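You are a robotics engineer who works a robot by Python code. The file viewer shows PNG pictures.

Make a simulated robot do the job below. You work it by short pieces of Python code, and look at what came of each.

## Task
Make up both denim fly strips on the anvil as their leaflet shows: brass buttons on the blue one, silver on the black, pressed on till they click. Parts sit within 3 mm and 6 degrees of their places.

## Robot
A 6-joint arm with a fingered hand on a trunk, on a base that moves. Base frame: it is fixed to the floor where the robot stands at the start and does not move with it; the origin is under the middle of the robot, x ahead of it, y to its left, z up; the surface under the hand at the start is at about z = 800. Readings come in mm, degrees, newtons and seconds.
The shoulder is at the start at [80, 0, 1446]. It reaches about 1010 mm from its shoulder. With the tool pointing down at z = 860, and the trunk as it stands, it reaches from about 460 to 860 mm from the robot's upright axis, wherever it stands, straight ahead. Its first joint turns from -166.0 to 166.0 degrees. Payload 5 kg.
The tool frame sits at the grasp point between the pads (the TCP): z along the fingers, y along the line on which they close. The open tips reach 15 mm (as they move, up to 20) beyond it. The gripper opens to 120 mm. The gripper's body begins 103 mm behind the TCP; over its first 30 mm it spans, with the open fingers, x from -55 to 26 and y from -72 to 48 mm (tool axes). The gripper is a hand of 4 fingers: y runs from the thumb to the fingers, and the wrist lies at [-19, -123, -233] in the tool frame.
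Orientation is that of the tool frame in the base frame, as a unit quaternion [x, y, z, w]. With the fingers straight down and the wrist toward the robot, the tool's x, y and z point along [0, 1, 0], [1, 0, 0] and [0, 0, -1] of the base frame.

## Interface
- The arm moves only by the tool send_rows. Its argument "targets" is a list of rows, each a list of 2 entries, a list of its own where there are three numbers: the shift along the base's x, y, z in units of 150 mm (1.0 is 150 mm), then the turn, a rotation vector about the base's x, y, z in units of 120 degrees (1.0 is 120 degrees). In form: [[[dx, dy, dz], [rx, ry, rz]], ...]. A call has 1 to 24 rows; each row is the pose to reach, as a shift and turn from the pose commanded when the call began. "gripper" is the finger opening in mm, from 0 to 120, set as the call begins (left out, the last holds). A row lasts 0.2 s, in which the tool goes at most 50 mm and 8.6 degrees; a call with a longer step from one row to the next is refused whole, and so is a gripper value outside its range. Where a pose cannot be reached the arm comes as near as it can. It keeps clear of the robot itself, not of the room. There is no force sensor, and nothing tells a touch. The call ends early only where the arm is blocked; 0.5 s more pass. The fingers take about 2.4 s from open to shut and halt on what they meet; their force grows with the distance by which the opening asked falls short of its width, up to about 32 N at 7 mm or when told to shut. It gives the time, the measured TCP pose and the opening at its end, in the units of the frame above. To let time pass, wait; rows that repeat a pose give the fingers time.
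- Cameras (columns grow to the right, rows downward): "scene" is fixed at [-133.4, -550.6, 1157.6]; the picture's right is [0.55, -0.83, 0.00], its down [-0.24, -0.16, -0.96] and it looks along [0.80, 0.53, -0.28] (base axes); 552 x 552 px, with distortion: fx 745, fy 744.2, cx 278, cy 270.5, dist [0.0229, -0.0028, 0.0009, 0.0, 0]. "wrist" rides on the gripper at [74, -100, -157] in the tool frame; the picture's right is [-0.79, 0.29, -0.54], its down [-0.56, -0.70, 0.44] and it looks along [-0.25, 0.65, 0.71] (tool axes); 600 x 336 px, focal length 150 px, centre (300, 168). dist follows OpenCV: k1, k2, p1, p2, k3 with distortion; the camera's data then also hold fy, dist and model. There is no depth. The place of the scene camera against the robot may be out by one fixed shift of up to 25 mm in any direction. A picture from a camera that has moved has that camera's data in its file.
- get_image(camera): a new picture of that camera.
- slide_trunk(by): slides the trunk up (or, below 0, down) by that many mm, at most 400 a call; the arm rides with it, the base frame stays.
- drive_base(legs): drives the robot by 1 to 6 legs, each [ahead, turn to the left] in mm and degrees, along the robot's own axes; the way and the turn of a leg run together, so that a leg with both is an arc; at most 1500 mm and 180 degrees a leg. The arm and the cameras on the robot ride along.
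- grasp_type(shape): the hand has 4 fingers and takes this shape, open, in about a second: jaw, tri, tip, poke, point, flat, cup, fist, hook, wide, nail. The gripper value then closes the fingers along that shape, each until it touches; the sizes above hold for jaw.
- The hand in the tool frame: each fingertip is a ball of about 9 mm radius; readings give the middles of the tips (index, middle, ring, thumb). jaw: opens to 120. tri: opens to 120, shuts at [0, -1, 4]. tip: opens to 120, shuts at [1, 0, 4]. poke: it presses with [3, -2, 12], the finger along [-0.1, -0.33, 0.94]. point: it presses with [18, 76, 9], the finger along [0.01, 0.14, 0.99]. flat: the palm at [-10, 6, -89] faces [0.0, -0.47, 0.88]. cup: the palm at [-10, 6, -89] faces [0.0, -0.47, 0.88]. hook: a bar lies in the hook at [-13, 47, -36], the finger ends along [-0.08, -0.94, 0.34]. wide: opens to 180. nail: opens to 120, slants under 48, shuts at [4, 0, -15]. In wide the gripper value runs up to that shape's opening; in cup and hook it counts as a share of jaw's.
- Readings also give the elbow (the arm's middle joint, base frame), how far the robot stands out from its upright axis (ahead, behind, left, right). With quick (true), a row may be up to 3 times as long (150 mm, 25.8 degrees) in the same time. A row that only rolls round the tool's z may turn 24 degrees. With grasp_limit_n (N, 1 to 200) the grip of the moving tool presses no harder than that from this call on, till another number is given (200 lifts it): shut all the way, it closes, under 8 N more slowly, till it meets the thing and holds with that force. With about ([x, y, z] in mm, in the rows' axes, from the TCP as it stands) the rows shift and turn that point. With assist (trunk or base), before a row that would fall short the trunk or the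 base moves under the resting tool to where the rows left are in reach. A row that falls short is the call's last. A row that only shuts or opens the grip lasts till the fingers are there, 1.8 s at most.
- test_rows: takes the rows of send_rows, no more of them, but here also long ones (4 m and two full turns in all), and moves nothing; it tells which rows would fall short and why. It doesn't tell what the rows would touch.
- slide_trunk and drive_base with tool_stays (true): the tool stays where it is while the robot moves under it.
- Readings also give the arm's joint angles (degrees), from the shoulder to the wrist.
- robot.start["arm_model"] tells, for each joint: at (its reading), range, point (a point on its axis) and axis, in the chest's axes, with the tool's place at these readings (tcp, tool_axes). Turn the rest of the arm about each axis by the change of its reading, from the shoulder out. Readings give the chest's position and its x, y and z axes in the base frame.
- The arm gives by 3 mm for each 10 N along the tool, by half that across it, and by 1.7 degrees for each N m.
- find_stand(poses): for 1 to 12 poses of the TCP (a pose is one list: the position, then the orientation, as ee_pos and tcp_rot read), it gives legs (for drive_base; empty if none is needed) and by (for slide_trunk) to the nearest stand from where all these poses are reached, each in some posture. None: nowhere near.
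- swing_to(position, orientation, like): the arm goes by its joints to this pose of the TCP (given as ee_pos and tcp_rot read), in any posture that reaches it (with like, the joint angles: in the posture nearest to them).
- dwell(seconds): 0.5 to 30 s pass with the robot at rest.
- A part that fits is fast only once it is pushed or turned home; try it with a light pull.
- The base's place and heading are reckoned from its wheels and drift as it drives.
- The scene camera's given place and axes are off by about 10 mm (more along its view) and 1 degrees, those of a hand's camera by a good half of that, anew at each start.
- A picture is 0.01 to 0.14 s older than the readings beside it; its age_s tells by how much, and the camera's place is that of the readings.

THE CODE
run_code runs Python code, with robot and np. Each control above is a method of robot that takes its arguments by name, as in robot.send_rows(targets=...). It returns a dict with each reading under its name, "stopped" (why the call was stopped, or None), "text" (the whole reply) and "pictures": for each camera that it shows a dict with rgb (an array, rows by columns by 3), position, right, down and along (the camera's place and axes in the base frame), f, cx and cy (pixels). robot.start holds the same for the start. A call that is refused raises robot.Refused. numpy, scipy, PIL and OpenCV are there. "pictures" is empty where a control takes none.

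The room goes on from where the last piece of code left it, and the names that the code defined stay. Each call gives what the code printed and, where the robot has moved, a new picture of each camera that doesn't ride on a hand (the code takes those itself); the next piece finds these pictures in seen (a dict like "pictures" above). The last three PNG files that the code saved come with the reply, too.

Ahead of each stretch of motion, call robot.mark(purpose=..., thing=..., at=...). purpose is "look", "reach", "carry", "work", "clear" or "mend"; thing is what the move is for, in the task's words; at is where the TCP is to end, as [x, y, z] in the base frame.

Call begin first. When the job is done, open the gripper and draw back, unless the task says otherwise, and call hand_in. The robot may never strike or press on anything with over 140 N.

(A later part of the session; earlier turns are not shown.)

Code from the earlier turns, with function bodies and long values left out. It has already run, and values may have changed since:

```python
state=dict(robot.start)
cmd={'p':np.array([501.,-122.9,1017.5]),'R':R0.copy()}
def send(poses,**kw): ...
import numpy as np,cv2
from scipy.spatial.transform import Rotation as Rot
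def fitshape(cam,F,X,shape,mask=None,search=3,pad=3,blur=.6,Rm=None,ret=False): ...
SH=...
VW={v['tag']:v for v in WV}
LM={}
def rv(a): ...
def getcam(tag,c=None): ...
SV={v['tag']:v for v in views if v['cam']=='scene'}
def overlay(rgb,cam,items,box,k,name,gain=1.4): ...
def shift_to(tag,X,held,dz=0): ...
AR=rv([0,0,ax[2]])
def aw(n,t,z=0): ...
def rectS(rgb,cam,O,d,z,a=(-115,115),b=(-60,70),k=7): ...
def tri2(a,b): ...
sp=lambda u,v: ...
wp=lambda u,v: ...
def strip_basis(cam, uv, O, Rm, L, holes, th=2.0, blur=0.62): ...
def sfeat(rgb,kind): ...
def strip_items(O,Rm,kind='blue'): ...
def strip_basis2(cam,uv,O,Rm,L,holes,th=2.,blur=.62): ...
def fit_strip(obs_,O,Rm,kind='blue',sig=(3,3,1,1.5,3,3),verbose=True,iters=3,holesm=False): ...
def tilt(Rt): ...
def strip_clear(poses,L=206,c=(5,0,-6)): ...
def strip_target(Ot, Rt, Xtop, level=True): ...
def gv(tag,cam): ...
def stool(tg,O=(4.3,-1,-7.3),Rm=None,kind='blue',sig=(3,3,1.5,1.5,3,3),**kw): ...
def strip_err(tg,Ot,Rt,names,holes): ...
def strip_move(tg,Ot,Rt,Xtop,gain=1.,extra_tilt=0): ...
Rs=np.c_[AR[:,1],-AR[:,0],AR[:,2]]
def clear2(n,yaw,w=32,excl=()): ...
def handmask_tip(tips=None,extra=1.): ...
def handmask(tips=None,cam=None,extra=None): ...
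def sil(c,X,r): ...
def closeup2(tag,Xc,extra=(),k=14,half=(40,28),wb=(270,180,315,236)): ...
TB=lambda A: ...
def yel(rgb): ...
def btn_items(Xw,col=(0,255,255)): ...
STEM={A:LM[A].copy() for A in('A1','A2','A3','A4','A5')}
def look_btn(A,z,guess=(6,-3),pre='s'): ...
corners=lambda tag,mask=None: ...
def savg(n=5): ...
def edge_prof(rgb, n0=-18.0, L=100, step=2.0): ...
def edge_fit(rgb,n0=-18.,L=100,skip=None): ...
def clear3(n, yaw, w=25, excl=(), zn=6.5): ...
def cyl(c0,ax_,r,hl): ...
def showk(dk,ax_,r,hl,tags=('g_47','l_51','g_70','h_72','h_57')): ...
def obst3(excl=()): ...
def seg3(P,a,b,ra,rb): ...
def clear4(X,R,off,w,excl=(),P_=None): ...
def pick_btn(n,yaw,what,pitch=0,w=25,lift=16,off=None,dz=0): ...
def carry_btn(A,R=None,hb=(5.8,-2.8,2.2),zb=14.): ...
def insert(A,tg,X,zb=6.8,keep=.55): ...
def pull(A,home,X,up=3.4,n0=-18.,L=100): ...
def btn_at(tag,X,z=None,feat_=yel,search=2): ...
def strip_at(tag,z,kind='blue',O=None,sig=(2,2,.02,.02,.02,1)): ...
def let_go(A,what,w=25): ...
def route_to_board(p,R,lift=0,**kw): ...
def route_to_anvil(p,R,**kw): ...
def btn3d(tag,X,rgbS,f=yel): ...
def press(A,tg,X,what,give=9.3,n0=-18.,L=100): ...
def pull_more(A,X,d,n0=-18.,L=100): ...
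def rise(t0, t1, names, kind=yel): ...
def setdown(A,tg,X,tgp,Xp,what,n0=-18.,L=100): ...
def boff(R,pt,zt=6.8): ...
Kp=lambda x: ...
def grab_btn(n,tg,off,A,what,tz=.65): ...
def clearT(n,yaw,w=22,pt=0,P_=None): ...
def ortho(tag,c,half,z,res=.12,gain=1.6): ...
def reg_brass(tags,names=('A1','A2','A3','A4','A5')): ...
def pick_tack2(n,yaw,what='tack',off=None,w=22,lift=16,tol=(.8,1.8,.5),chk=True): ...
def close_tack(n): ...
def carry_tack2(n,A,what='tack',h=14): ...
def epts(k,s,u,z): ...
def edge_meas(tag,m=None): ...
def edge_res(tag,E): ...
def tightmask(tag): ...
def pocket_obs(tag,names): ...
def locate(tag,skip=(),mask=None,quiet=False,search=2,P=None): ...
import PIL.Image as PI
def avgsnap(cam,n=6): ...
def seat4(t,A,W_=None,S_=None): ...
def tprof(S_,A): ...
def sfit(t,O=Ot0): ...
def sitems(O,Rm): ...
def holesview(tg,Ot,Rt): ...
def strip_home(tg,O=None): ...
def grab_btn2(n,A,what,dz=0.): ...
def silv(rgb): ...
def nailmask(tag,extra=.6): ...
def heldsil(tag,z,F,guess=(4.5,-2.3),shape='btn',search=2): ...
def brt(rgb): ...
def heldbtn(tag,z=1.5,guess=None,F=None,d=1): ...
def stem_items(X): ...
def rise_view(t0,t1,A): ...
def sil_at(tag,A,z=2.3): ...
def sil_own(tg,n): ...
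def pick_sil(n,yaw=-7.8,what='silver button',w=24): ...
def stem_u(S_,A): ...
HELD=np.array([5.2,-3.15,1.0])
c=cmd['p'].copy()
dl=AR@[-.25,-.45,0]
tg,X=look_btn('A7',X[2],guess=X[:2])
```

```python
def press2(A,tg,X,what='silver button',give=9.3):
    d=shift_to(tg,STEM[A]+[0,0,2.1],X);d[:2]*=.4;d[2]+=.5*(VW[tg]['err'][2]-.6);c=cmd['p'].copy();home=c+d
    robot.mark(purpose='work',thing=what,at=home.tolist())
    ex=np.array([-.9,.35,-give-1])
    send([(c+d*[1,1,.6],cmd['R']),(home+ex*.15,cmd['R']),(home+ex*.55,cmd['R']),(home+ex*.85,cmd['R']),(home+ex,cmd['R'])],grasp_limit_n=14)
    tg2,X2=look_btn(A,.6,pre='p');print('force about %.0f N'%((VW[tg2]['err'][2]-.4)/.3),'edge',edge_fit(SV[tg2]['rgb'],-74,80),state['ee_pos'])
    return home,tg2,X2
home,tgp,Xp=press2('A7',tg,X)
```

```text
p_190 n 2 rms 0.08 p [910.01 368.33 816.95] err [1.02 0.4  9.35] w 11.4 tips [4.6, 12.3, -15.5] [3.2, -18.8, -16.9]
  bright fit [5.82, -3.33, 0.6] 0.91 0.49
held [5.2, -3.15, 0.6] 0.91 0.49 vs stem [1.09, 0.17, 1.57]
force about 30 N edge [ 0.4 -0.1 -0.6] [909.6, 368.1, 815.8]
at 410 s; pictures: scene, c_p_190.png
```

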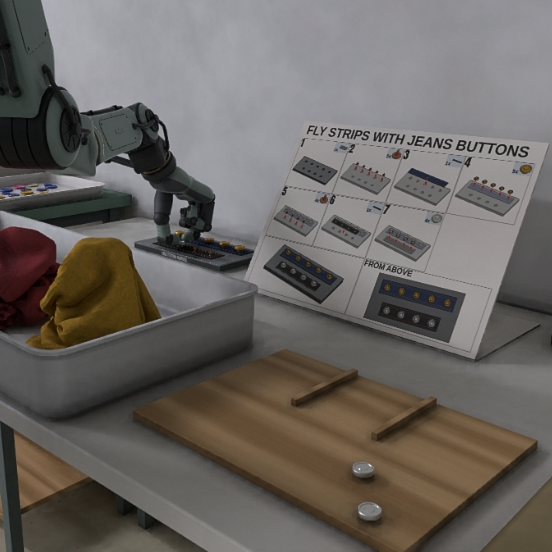

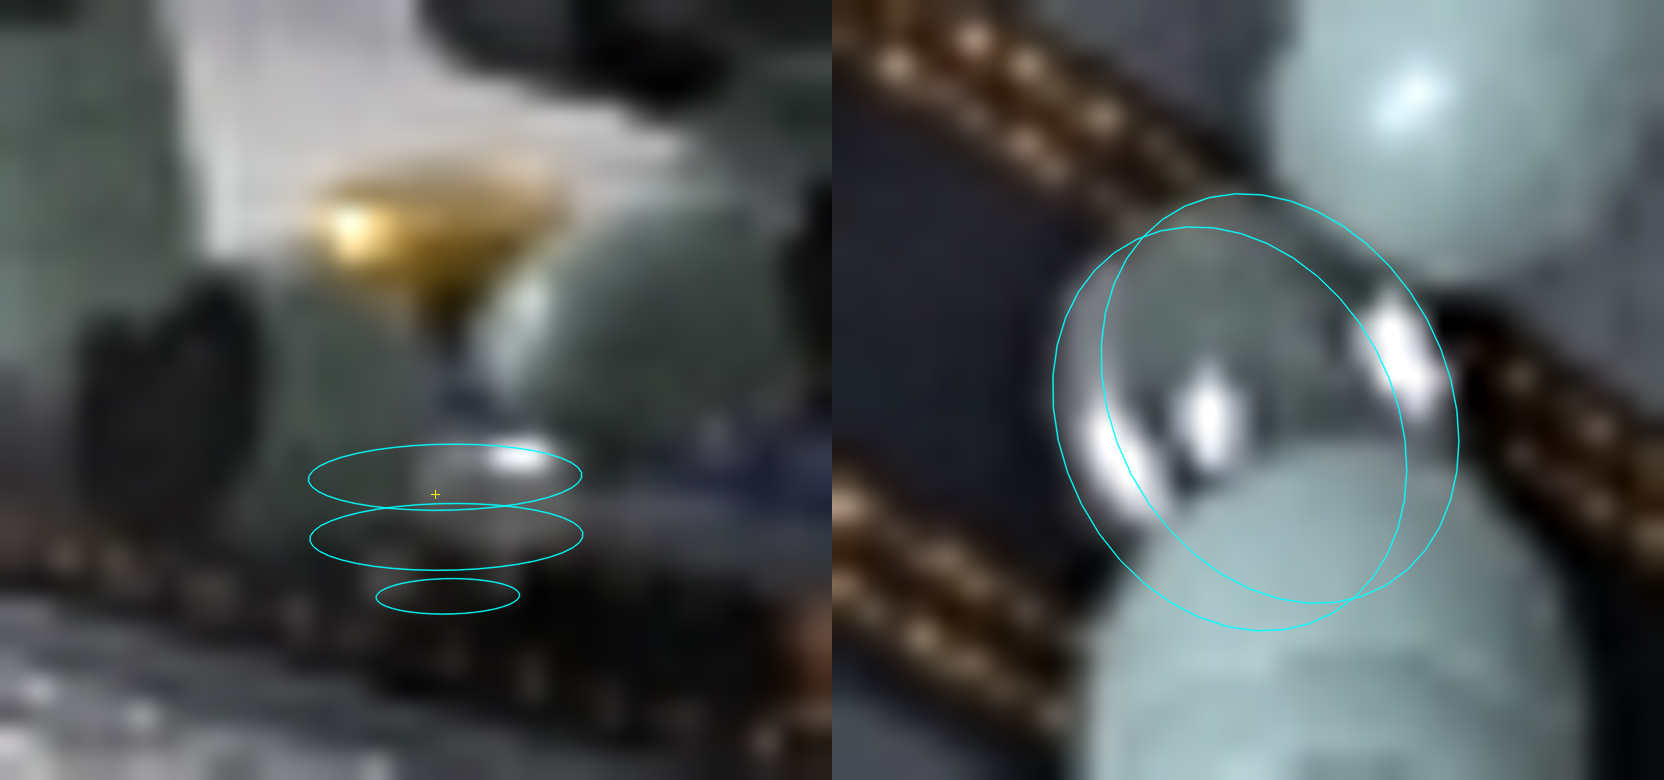

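```python
X=np.array([HELD[0],HELD[1],1.0]);print(home)
tg,X=pull('A7',home+[.3,.3,0],X,up=2.4,n0=-74,L=80)
print(state['ee_pos'])
rise_view(tgp,tg,'A7')
```

```text
[909.9 367.6 817.9]
q_191 n 2 rms 0.07 p [909.66 367.67 820.88] err [-0.53 -0.21  0.59] w 9.2 tips [5.8, 12.2, -14.2] [1.9, -18.5, -16.9]
  bright fit [5.91, -3.1, 1.0] 0.93 0.51
held [5.2, -3.15, 1.0] 0.93 0.51 vs stem [0.83, -0.54, 5.1]
edge [-2.  -1.3 -0.5]
[909.3, 367.0, 821.6]
at 412 s; pictures: scene, c_q_191.png, o.png
```

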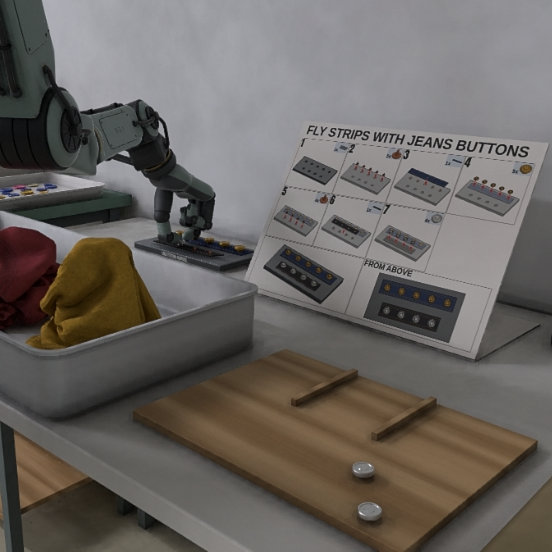

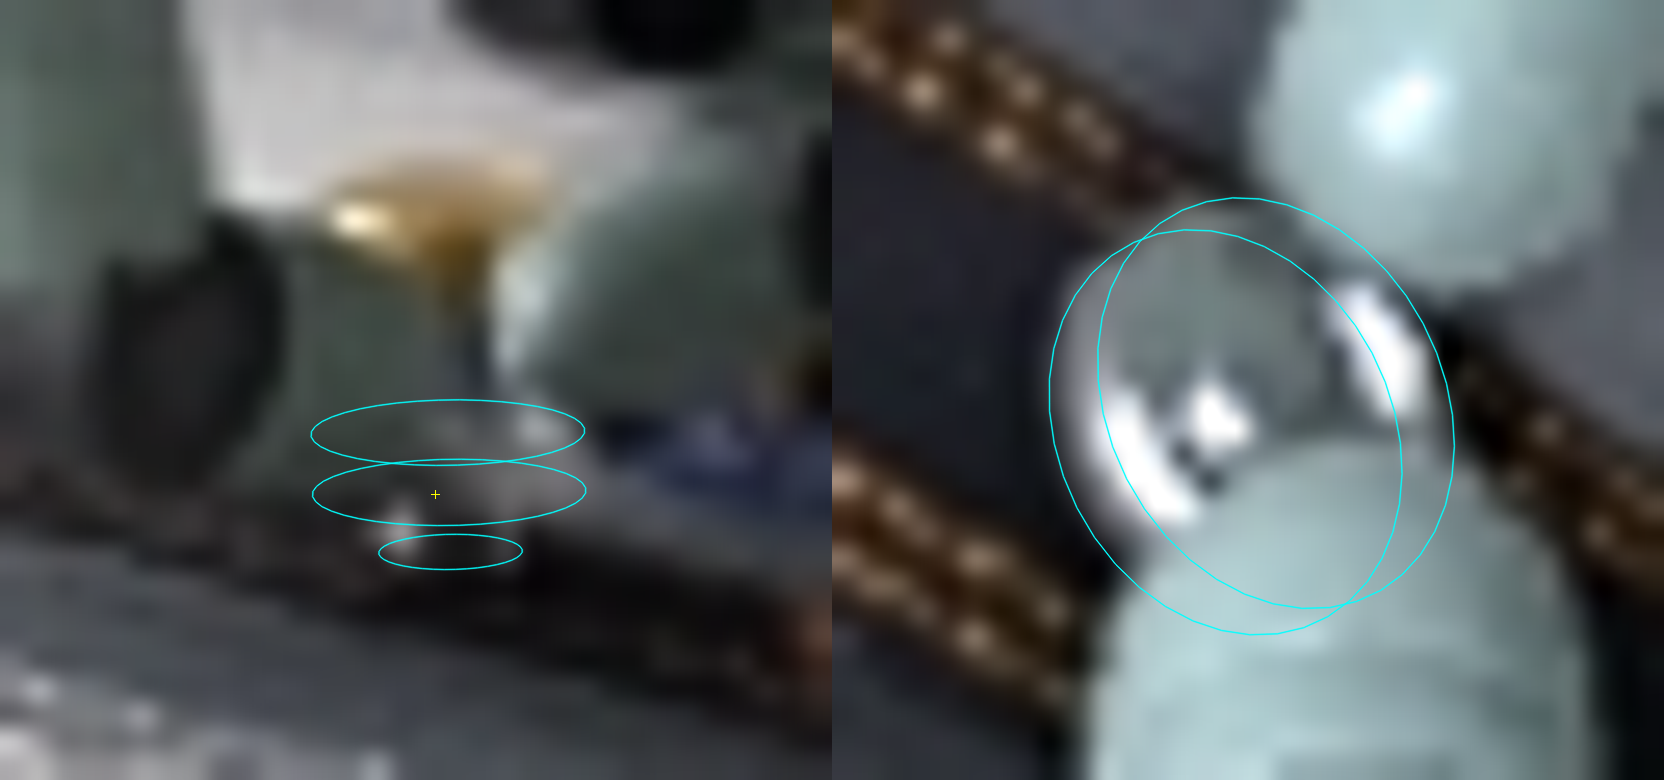

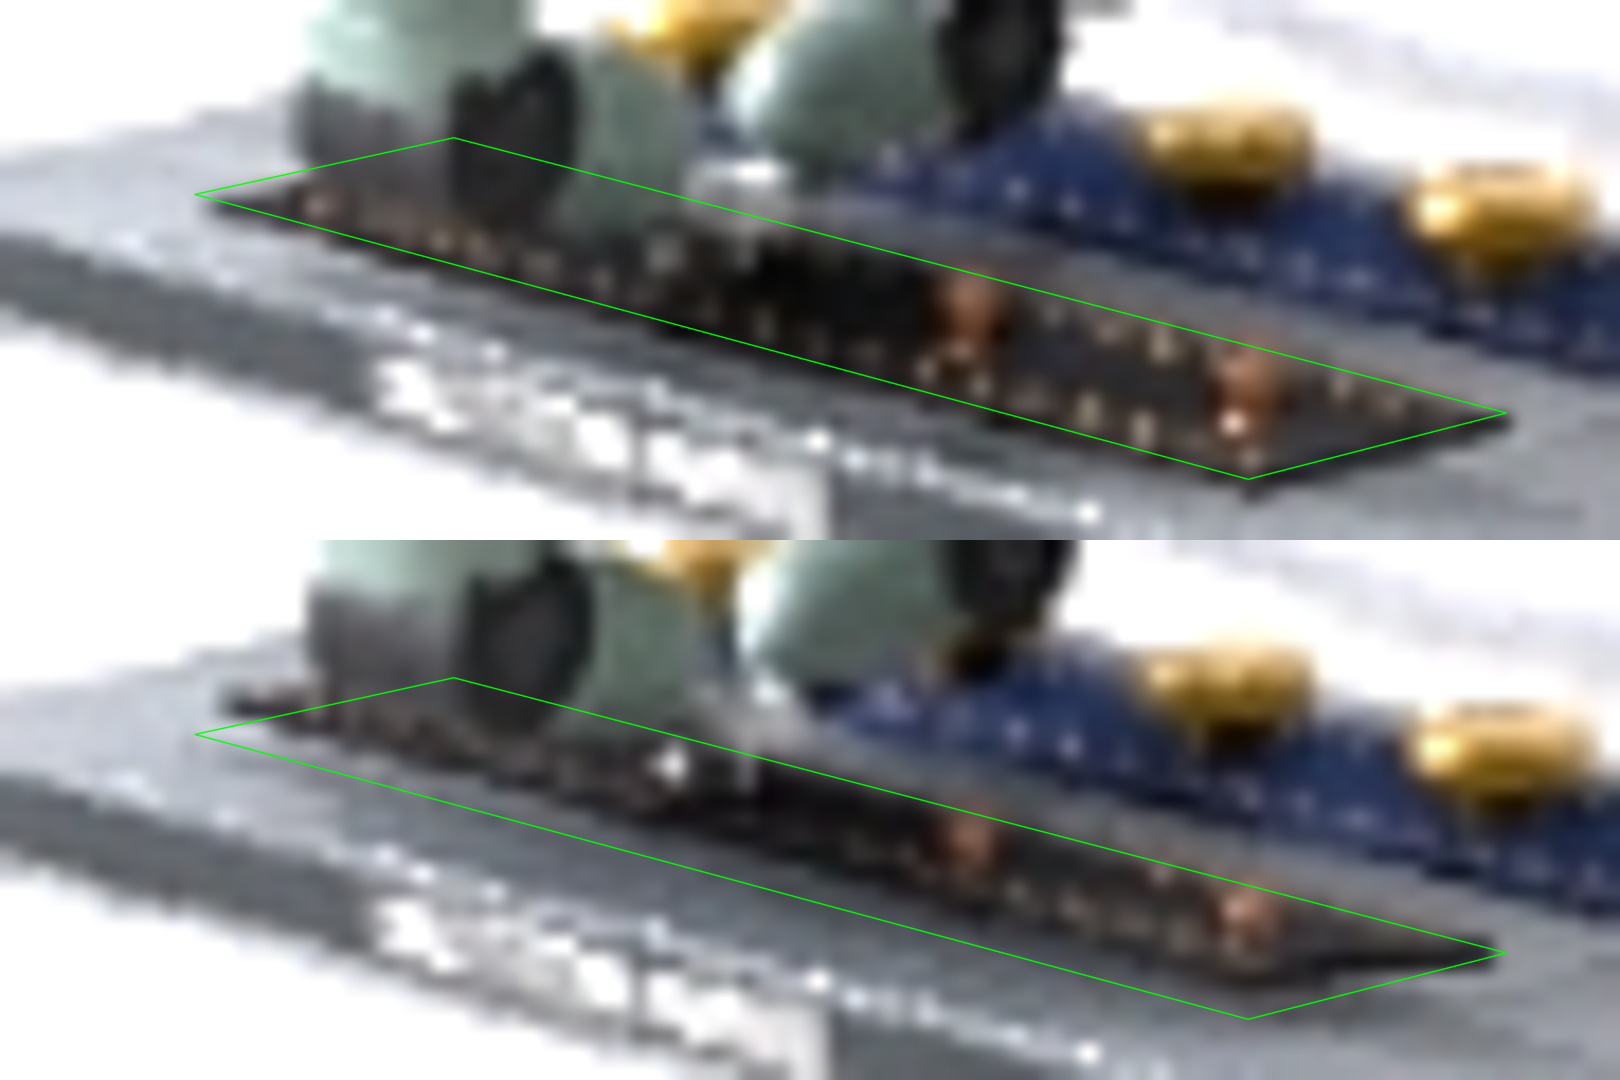

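```python
d=np.array([-.35,.2,-3.5])
robot.mark(purpose='carry',thing='silver button',at=(cmd['p']+d).tolist())
send([(cmd['p']+d*[1,1,.4],cmd['R']),(cmd['p']+d,cmd['R'])]);tg,X=look_btn('A7',1.0,pre='d');print('edge',edge_fit(SV[tg]['rgb'],-74,80),state['ee_pos'])
rise_view(tgp,tg,'A7')
```

```text
d_192 n 2 rms 0.07 p [910.79 368.33 818.28] err [0.96 0.25 1.48] w 9.3 tips [5.8, 12.2, -14.2] [1.9, -18.5, -16.9]
  bright fit [5.73, -3.57, 1.0] 0.92 0.5
held [5.2, -3.15, 1.0] 0.92 0.5 vs stem [1.87, 0.27, 2.49]
edge [2.2 1.3 0.3] [910.2, 367.8, 818.6]
at 412 s; pictures: scene, c_d_192.png, o.png
```

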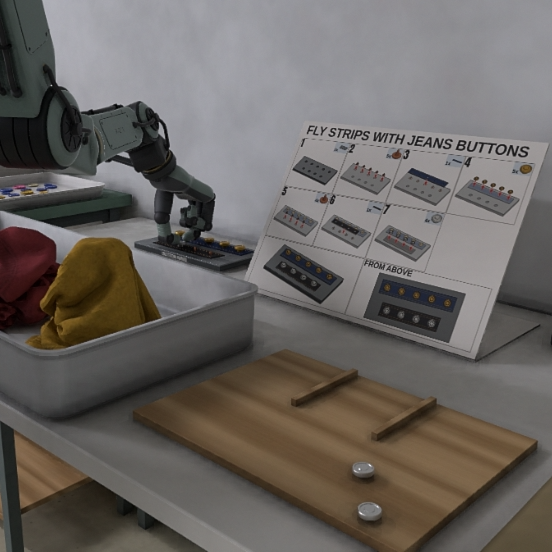

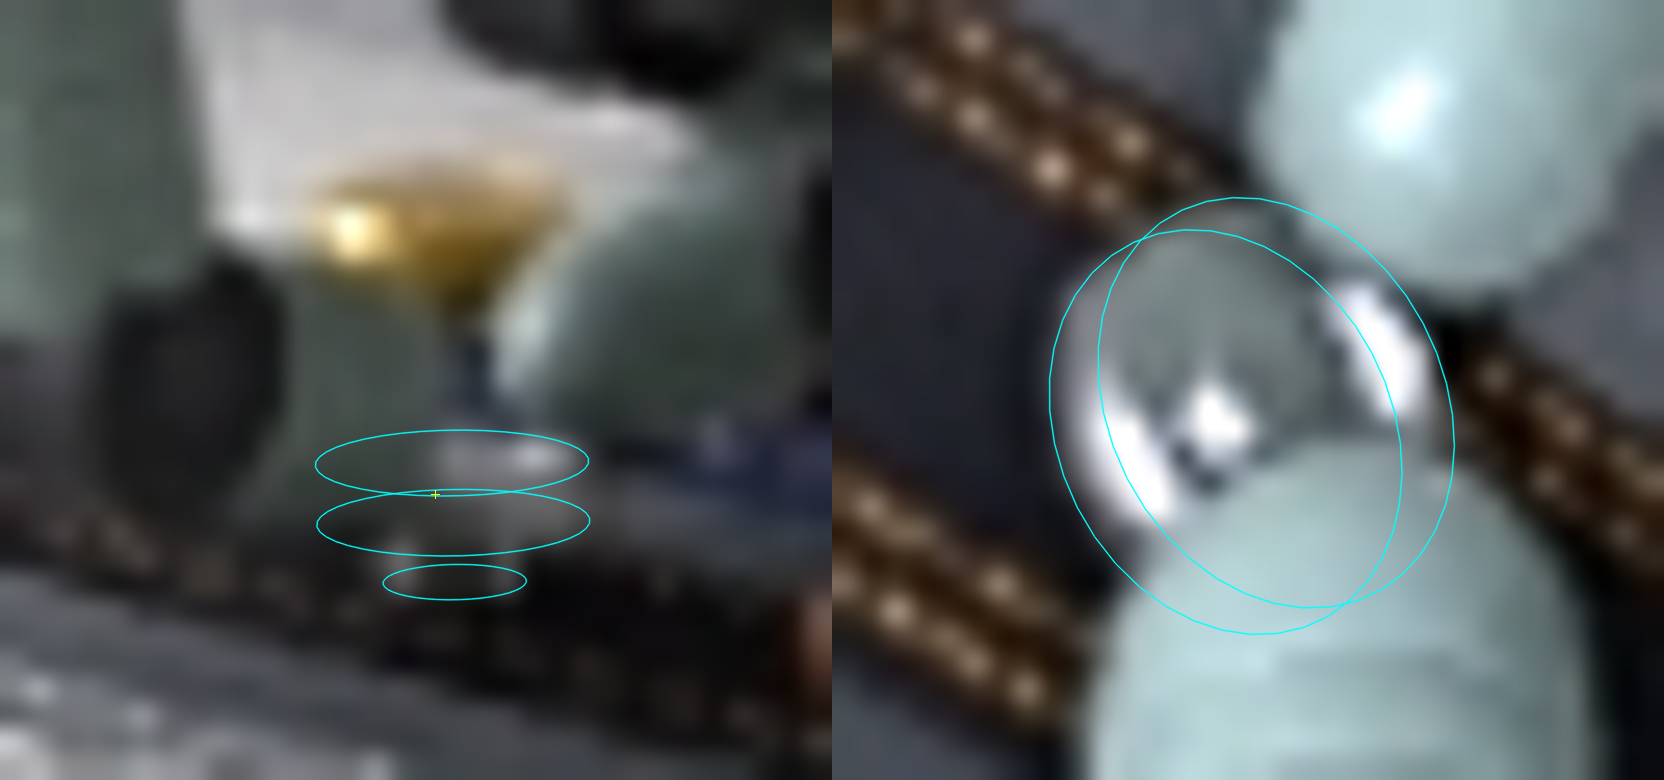

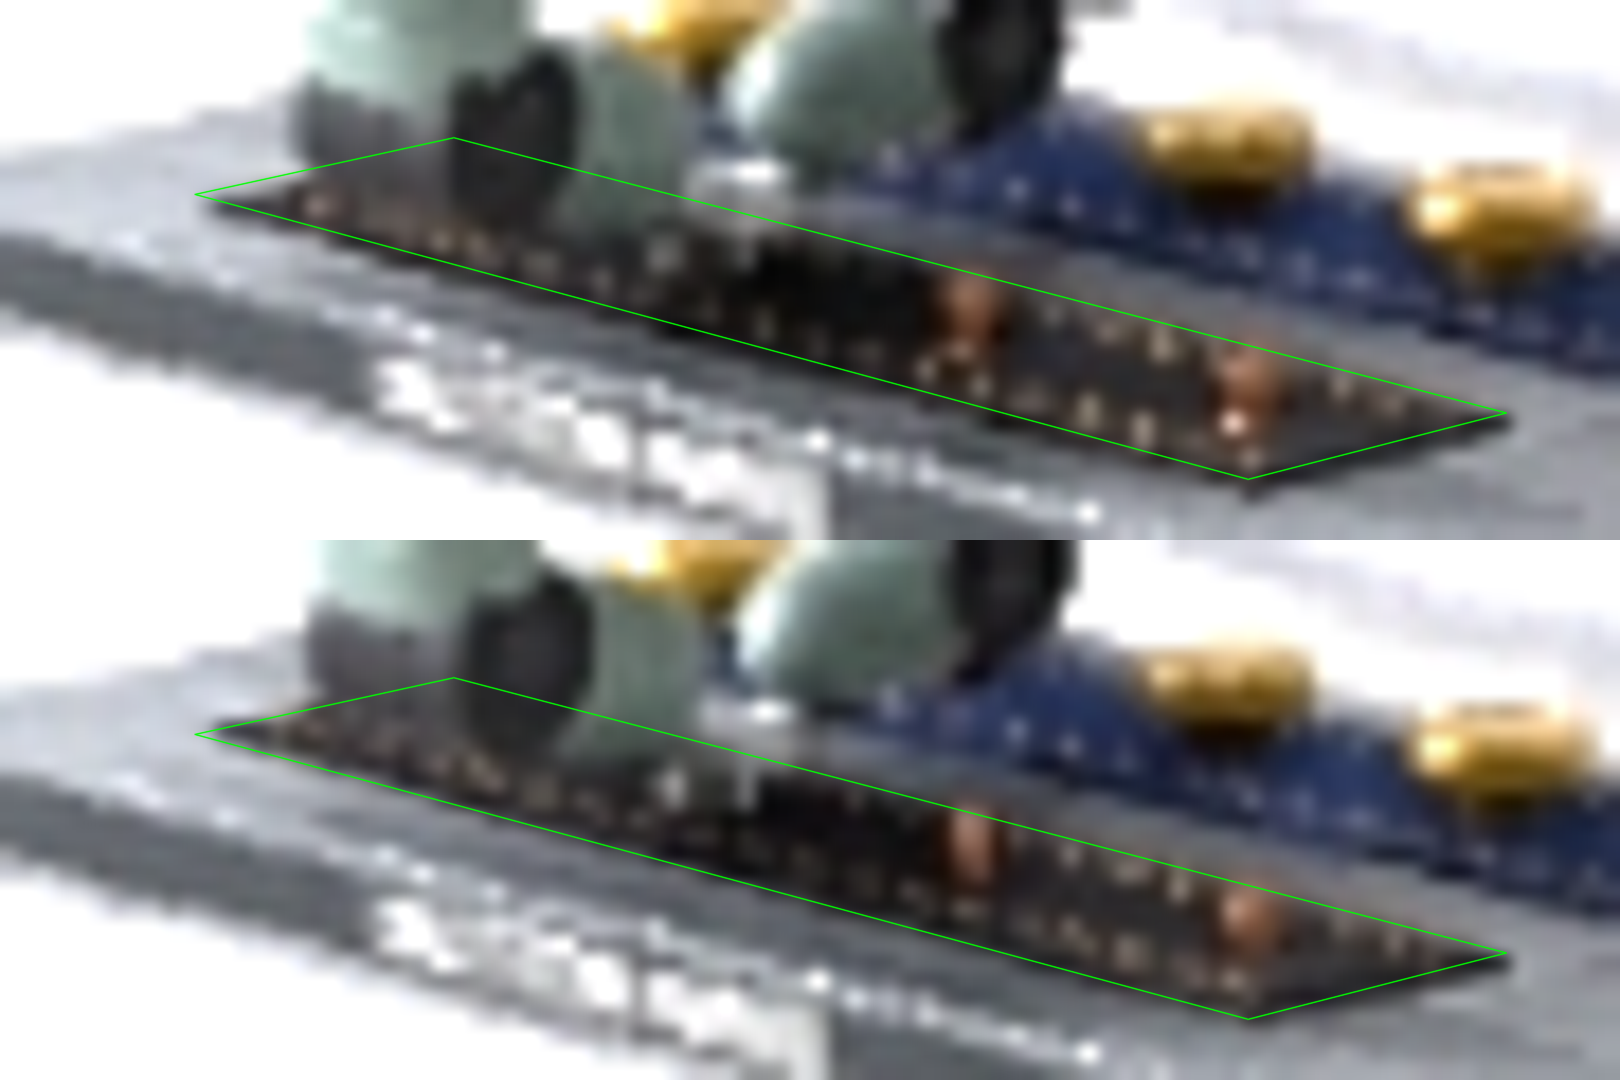

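```python
d=AR@np.array([-.8,0,0])
send([(cmd['p']+d,cmd['R'])]);tg,X=look_btn('A7',1.0,pre='d');print('edge',edge_fit(SV[tg]['rgb'],-74,80),state['ee_pos'])
rise_view(tgp,tg,'A7')
```

```text
d_193 n 2 rms 0.09 p [909.86 368.67 818.01] err [0.82 0.48 1.22] w 9.3 tips [5.8, 12.2, -14.2] [1.9, -18.5, -16.9]
  bright fit [5.84, -3.27, 1.0] 0.91 0.51
held [5.2, -3.15, 1.0] 0.91 0.51 vs stem [0.91, 0.49, 2.21]
edge [ 2.   0.8 -0.6] [910.6, 368.0, 816.9]
at 414 s; pictures: scene, c_d_193.png, o.png
```

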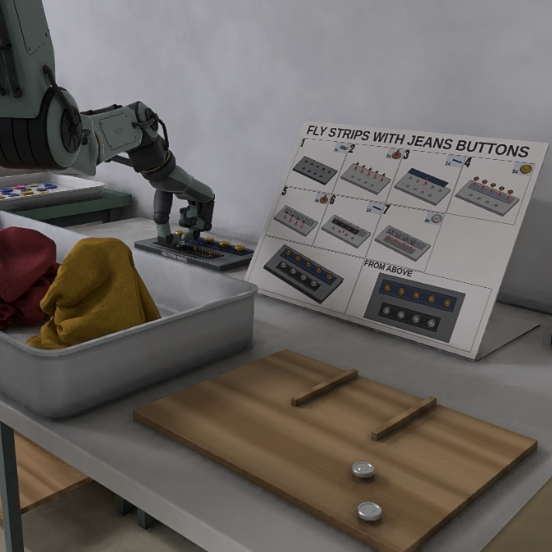

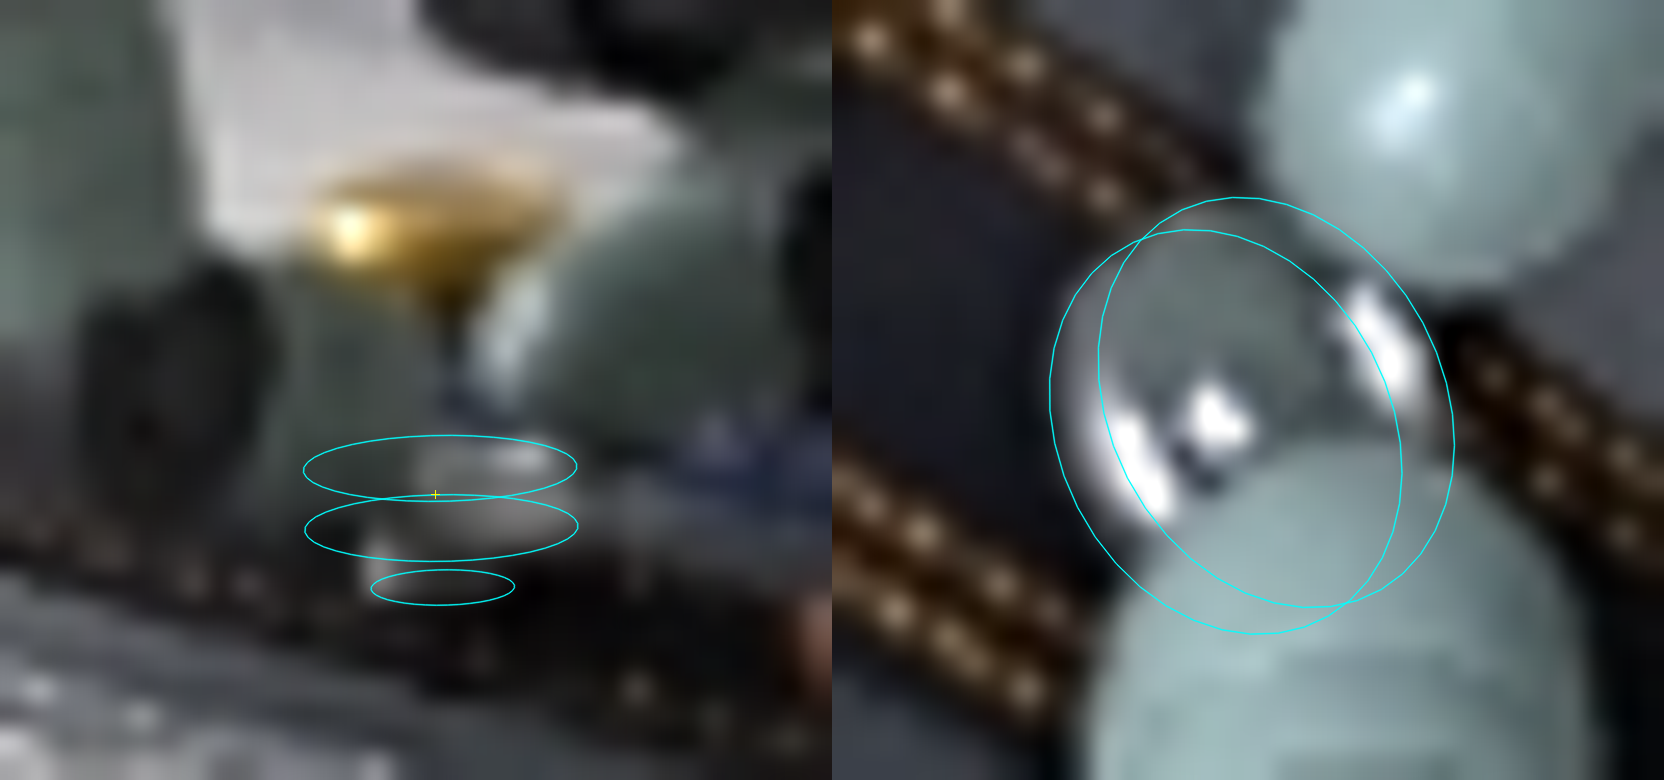

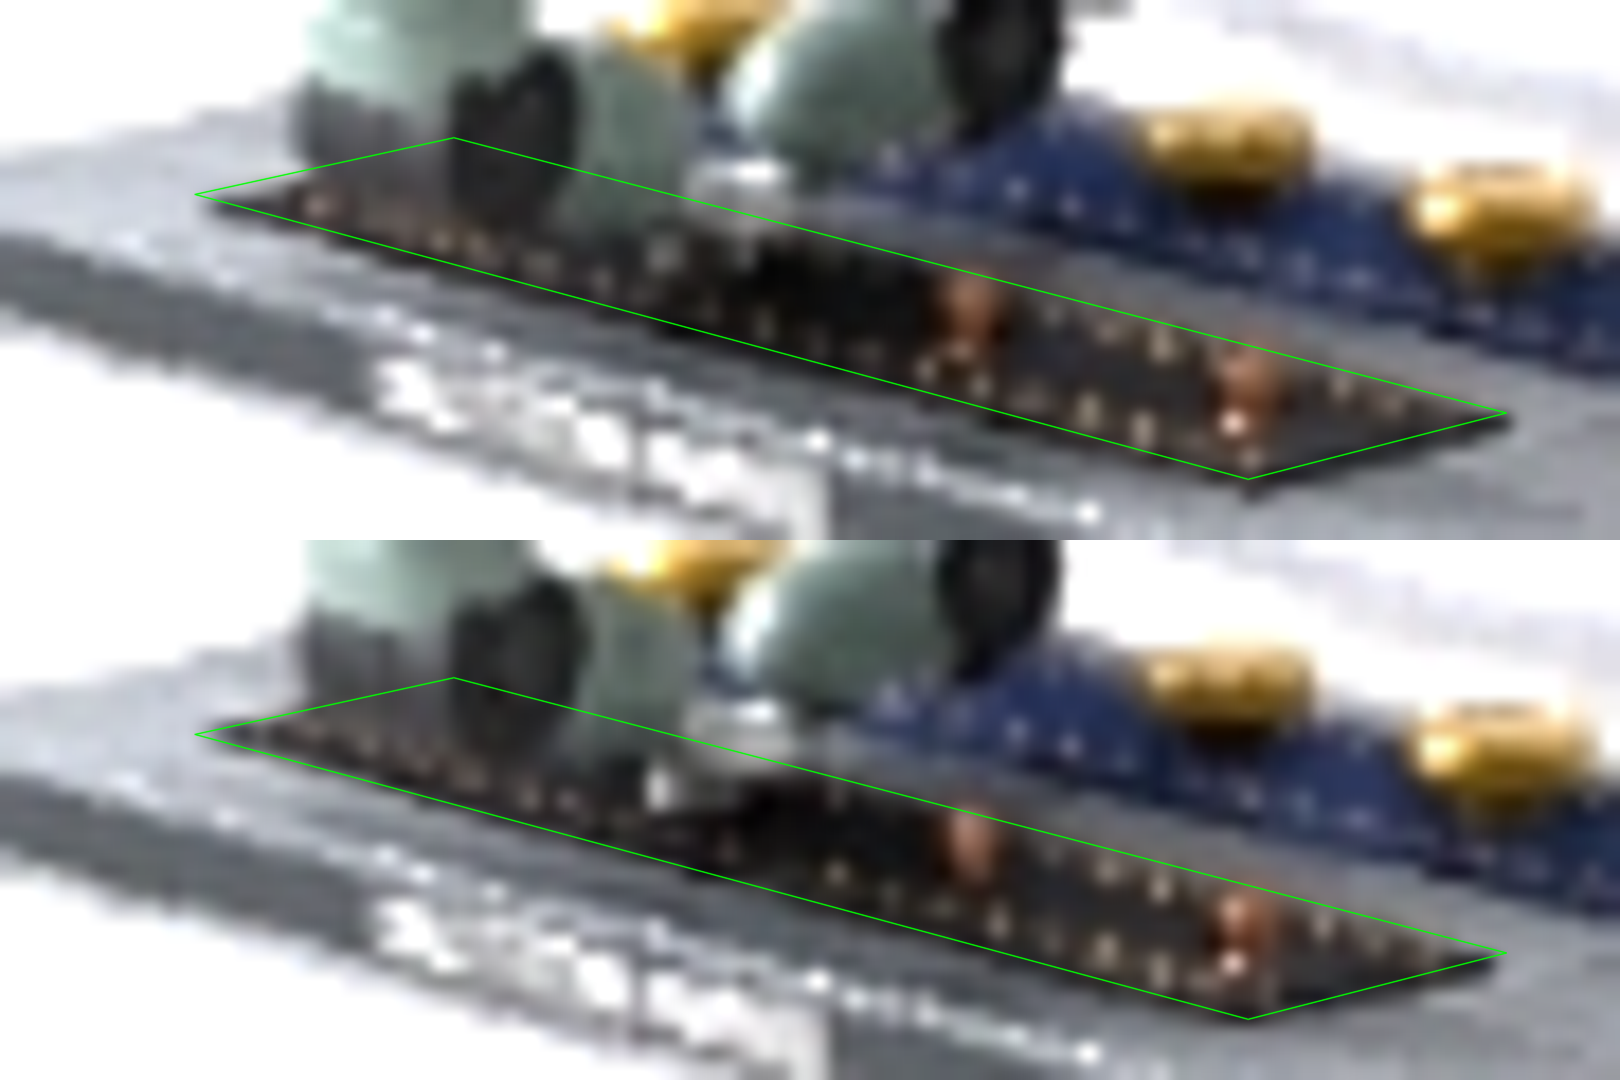

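```python
def strip_tilted(t,zl=0.,roll=0.):
    a=np.arctan2(zl,145.);Rm=Rot.from_rotvec(AR[:,0]*a).as_matrix()@Rs
    O=aw(-56,0,2.2+82*np.tan(a))
    O2,R2=fit_strip([(getcam(t),VW[t]['rgb'],handmask(VW[t]['st']['fingertips']))],O,Rm,'black',sig=(2,2,.02,.02,.02,1),holesm=True,verbose=False,iters=2)
    return [((O2+R2[:,0]*s-aw(-56,s,0))@AR).round(2).tolist() for s in(63,21,-63)]
def sil2(t,A,z):
    c=getcam(t);X=LM[A]+[0,0,z];r=fitshape(c,np.clip(VW[t]['rgb'][...,2].astype(float),0,70),X,SH['btn'],None,search=2,blur=.8)
    return ((c.onz(r[0],X[2])-LM[A])@AR).round(2).tolist(),round(r[1],2)
for t,zl in(('h_186',0),('s_187',0),('s_189',0),('p_190',0),('d_192',1.5),('d_193',1.5)): print(t,strip_tilted(t,zl),sil2(t,'A6',2.3+zl))
ims=[]
for t,zl in(('s_189',0),('p_190',0),('d_193',1.5)):
    c=getcam(t);u,v=c.proj(LM['A6']+[0,0,9]).astype(int)
    ims.append(overlay(VW[t]['rgb'],c,btn_items(LM['A6']+[0,0,2.3+zl])[:2]+strip_items(aw(-56,0,2.2+zl),Rs,'black')[:1],(u-24,v-22,u+18,v+22),14,None,1.6))
PI.fromarray(np.hstack(ims)).save('b.png')
```

```text
h_186 [[-0.45, -1.22, 2.17], [-0.64, -1.22, 2.18], [-1.03, -1.22, 2.2]] ([-1.2, -0.42, 2.3], np.float64(0.84))
s_187 [[-0.46, -1.3, 2.17], [-0.5, -1.3, 2.18], [-0.58, -1.3, 2.2]] ([-1.23, -0.52, 2.3], np.float64(0.86))
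s_189 [[-0.39, -1.41, 2.17], [-0.43, -1.41, 2.18], [-0.5, -1.41, 2.2]] ([-0.91, -0.67, 2.3], np.float64(0.85))
p_190 [[-0.12, -0.84, 2.17], [-0.18, -0.84, 2.18], [-0.29, -0.84, 2.2]] ([-1.07, -0.6, 2.3], np.float64(0.84))
d_192 [[1.28, 0.19, 3.67], [0.92, 0.19, 3.24], [0.21, 0.2, 2.4]] ([0.15, 0.58, 3.8], np.float64(0.79))
d_193 [[0.55, 0.24, 3.67], [-0.1, 0.25, 3.25], [-1.4, 0.26, 2.4]] ([-0.44, 0.8, 3.8], np.float64(0.82))
at 414 s; pictures: b.png
```

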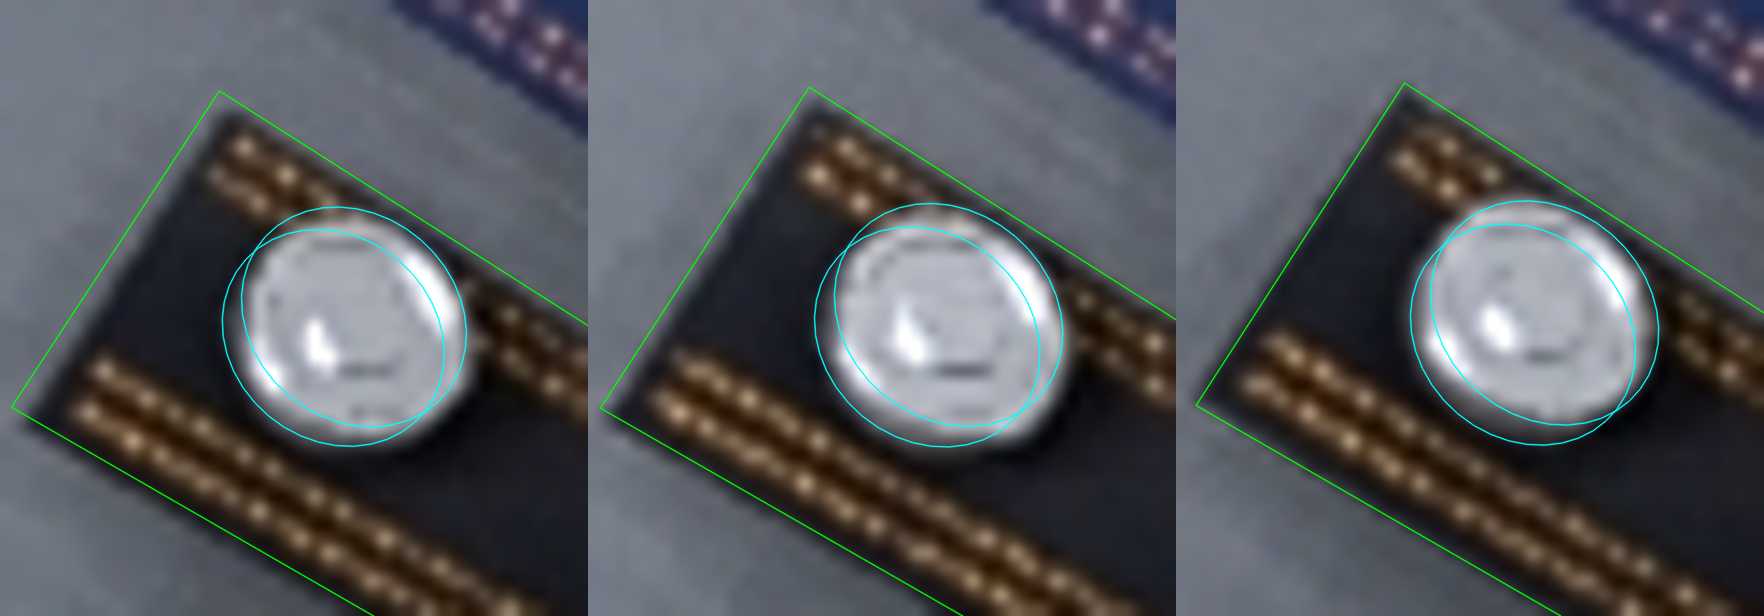

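```python
d=AR@np.array([-.15,-.9,-.3])
robot.mark(purpose='mend',thing='black strip',at=(cmd['p']+d).tolist())
send([(cmd['p']+d,rv([0,0,.8])@cmd['R'])]);tg,X=look_btn('A7',1.0,pre='d');e=edge_fit(SV[tg]['rgb'],-74,80);print('edge',e,state['ee_pos'])
print(strip_tilted(tg,0 if e[0]<1.1 else 1.5))
rise_view(tgp,tg,'A7')
```

```text
d_194 n 2 rms 0.08 p [909.6  368.17 817.94] err [0.82 0.85 1.44] w 9.5 tips [5.8, 12.2, -14.2] [3.7, -19.0, -16.7]
  bright fit [5.8, -3.38, 1.0] 0.92 0.44
held [5.2, -3.15, 1.0] 0.92 0.44 vs stem [0.67, -0.06, 2.15]
edge [ 2.   0.7 -0.6] [909.4, 368.9, 817.0]
[[0.58, 0.23, 3.66], [-0.11, 0.24, 3.24], [-1.49, 0.26, 2.4]]
at 416 s; pictures: scene, c_d_194.png, o.png
```

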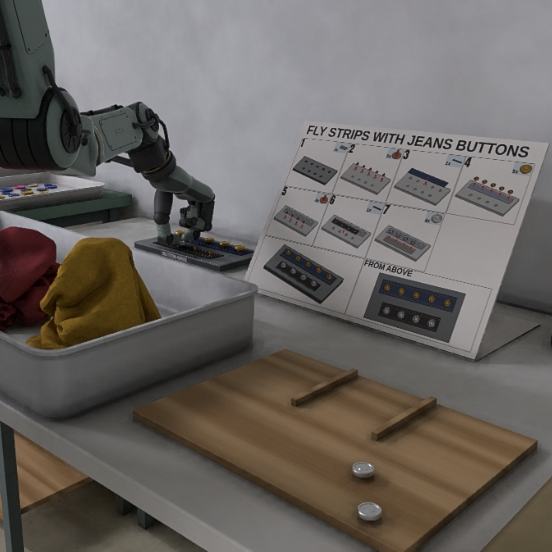

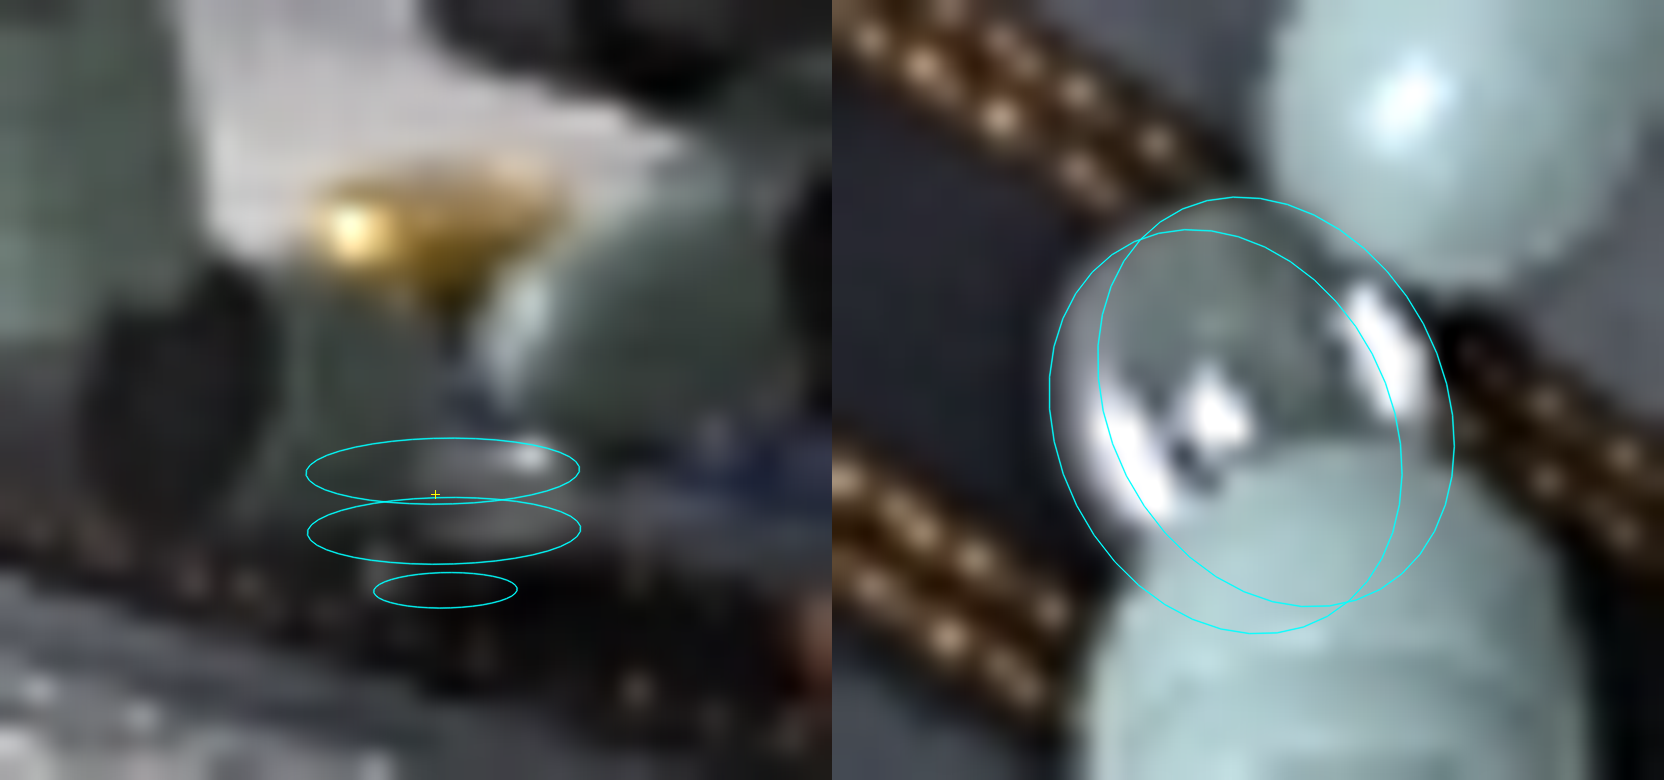

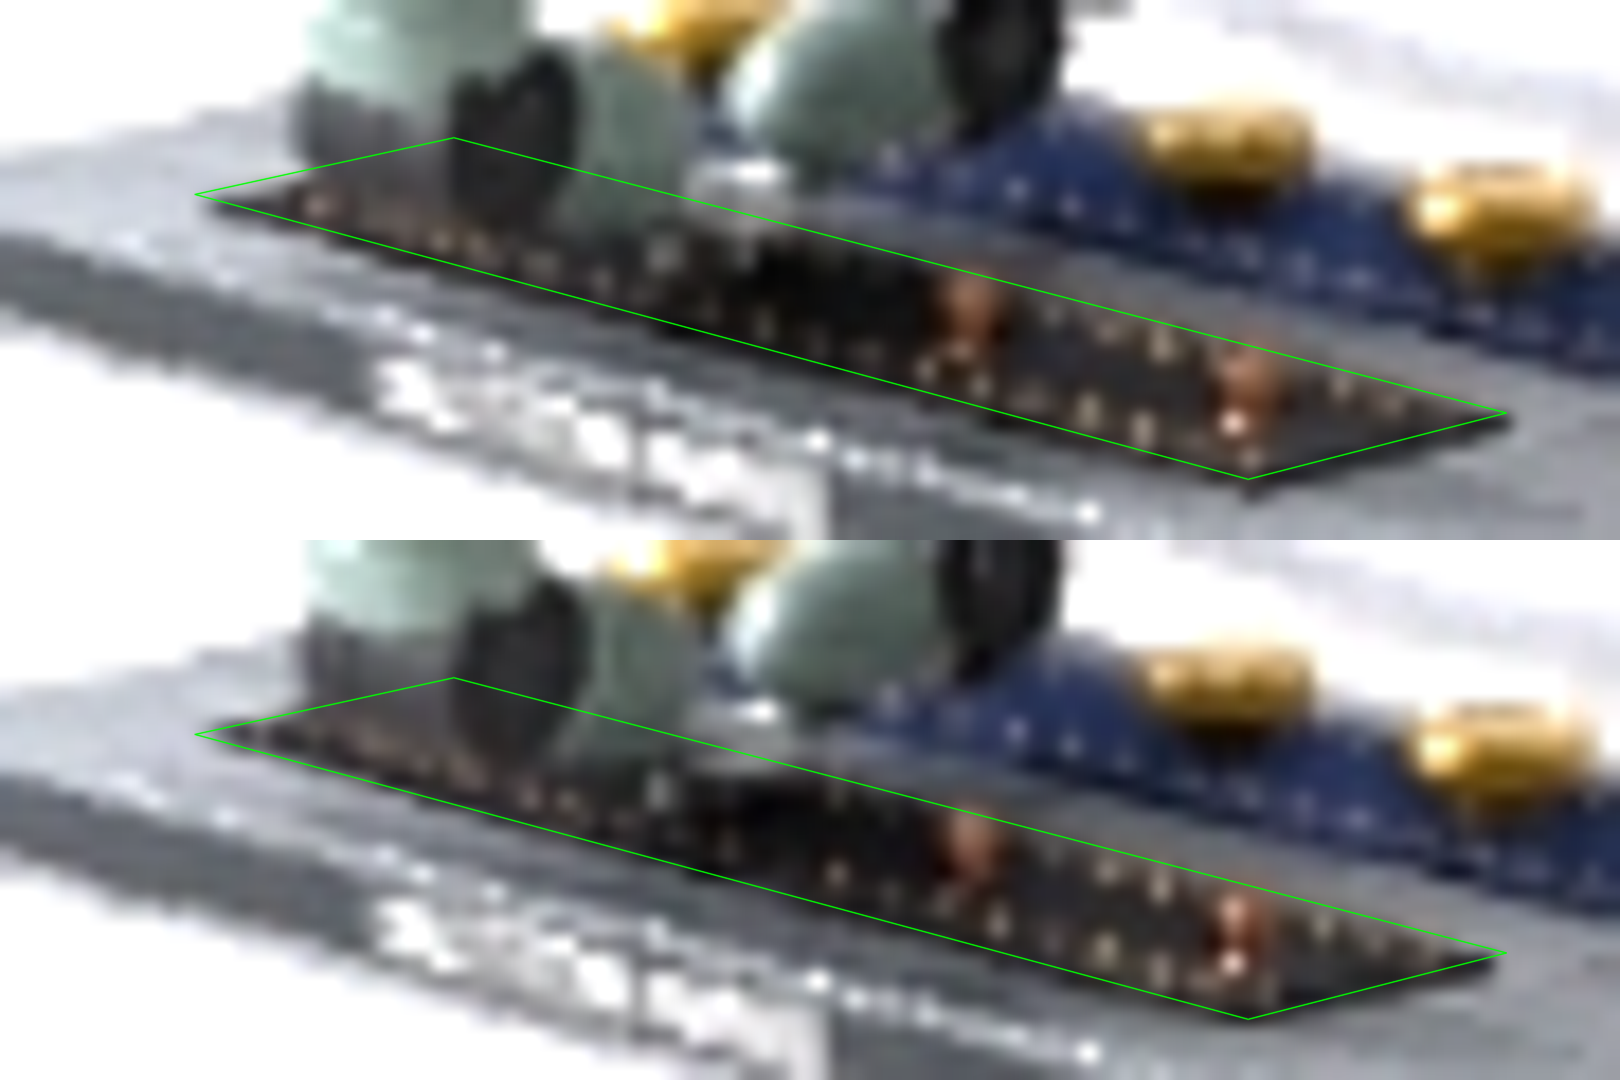

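```python
d=AR@np.array([.05,-.75,0]);c=cmd['p'].copy();R1=rv([0,0,.8])@cmd['R']
send([(c+d*.2+[0,0,2.0],cmd['R']),(c+d+[0,0,2.0],R1),(c+d+[0,0,.9],R1),(c+d+[0,0,-.1],R1)])
tg,X=look_btn('A7',1.0,pre='d');e=edge_fit(SV[tg]['rgb'],-74,80);print('edge',e,state['ee_pos'])
print(strip_tilted(tg,0 if e[0]<1.1 else 1.5))
rise_view(tgp,tg,'A7')
```

```text
d_195 n 2 rms 0.08 p [909.35 368.   818.16] err [0.63 1.43 1.77] w 9.2 tips [4.4, 12.1, -13.9] [2.6, -18.1, -17.0]
  bright fit [6.04, -2.73, 1.0] 0.92 0.46
held [5.2, -3.15, 1.0] 0.92 0.46 vs stem [0.37, -0.32, 2.37]
edge [ 1.9  0.7 -0.4] [909.2, 368.8, 817.1]
[[0.38, -0.09, 3.67], [-0.06, -0.08, 3.24], [-0.95, -0.07, 2.4]]
at 422 s; pictures: scene, c_d_195.png, o.png
```

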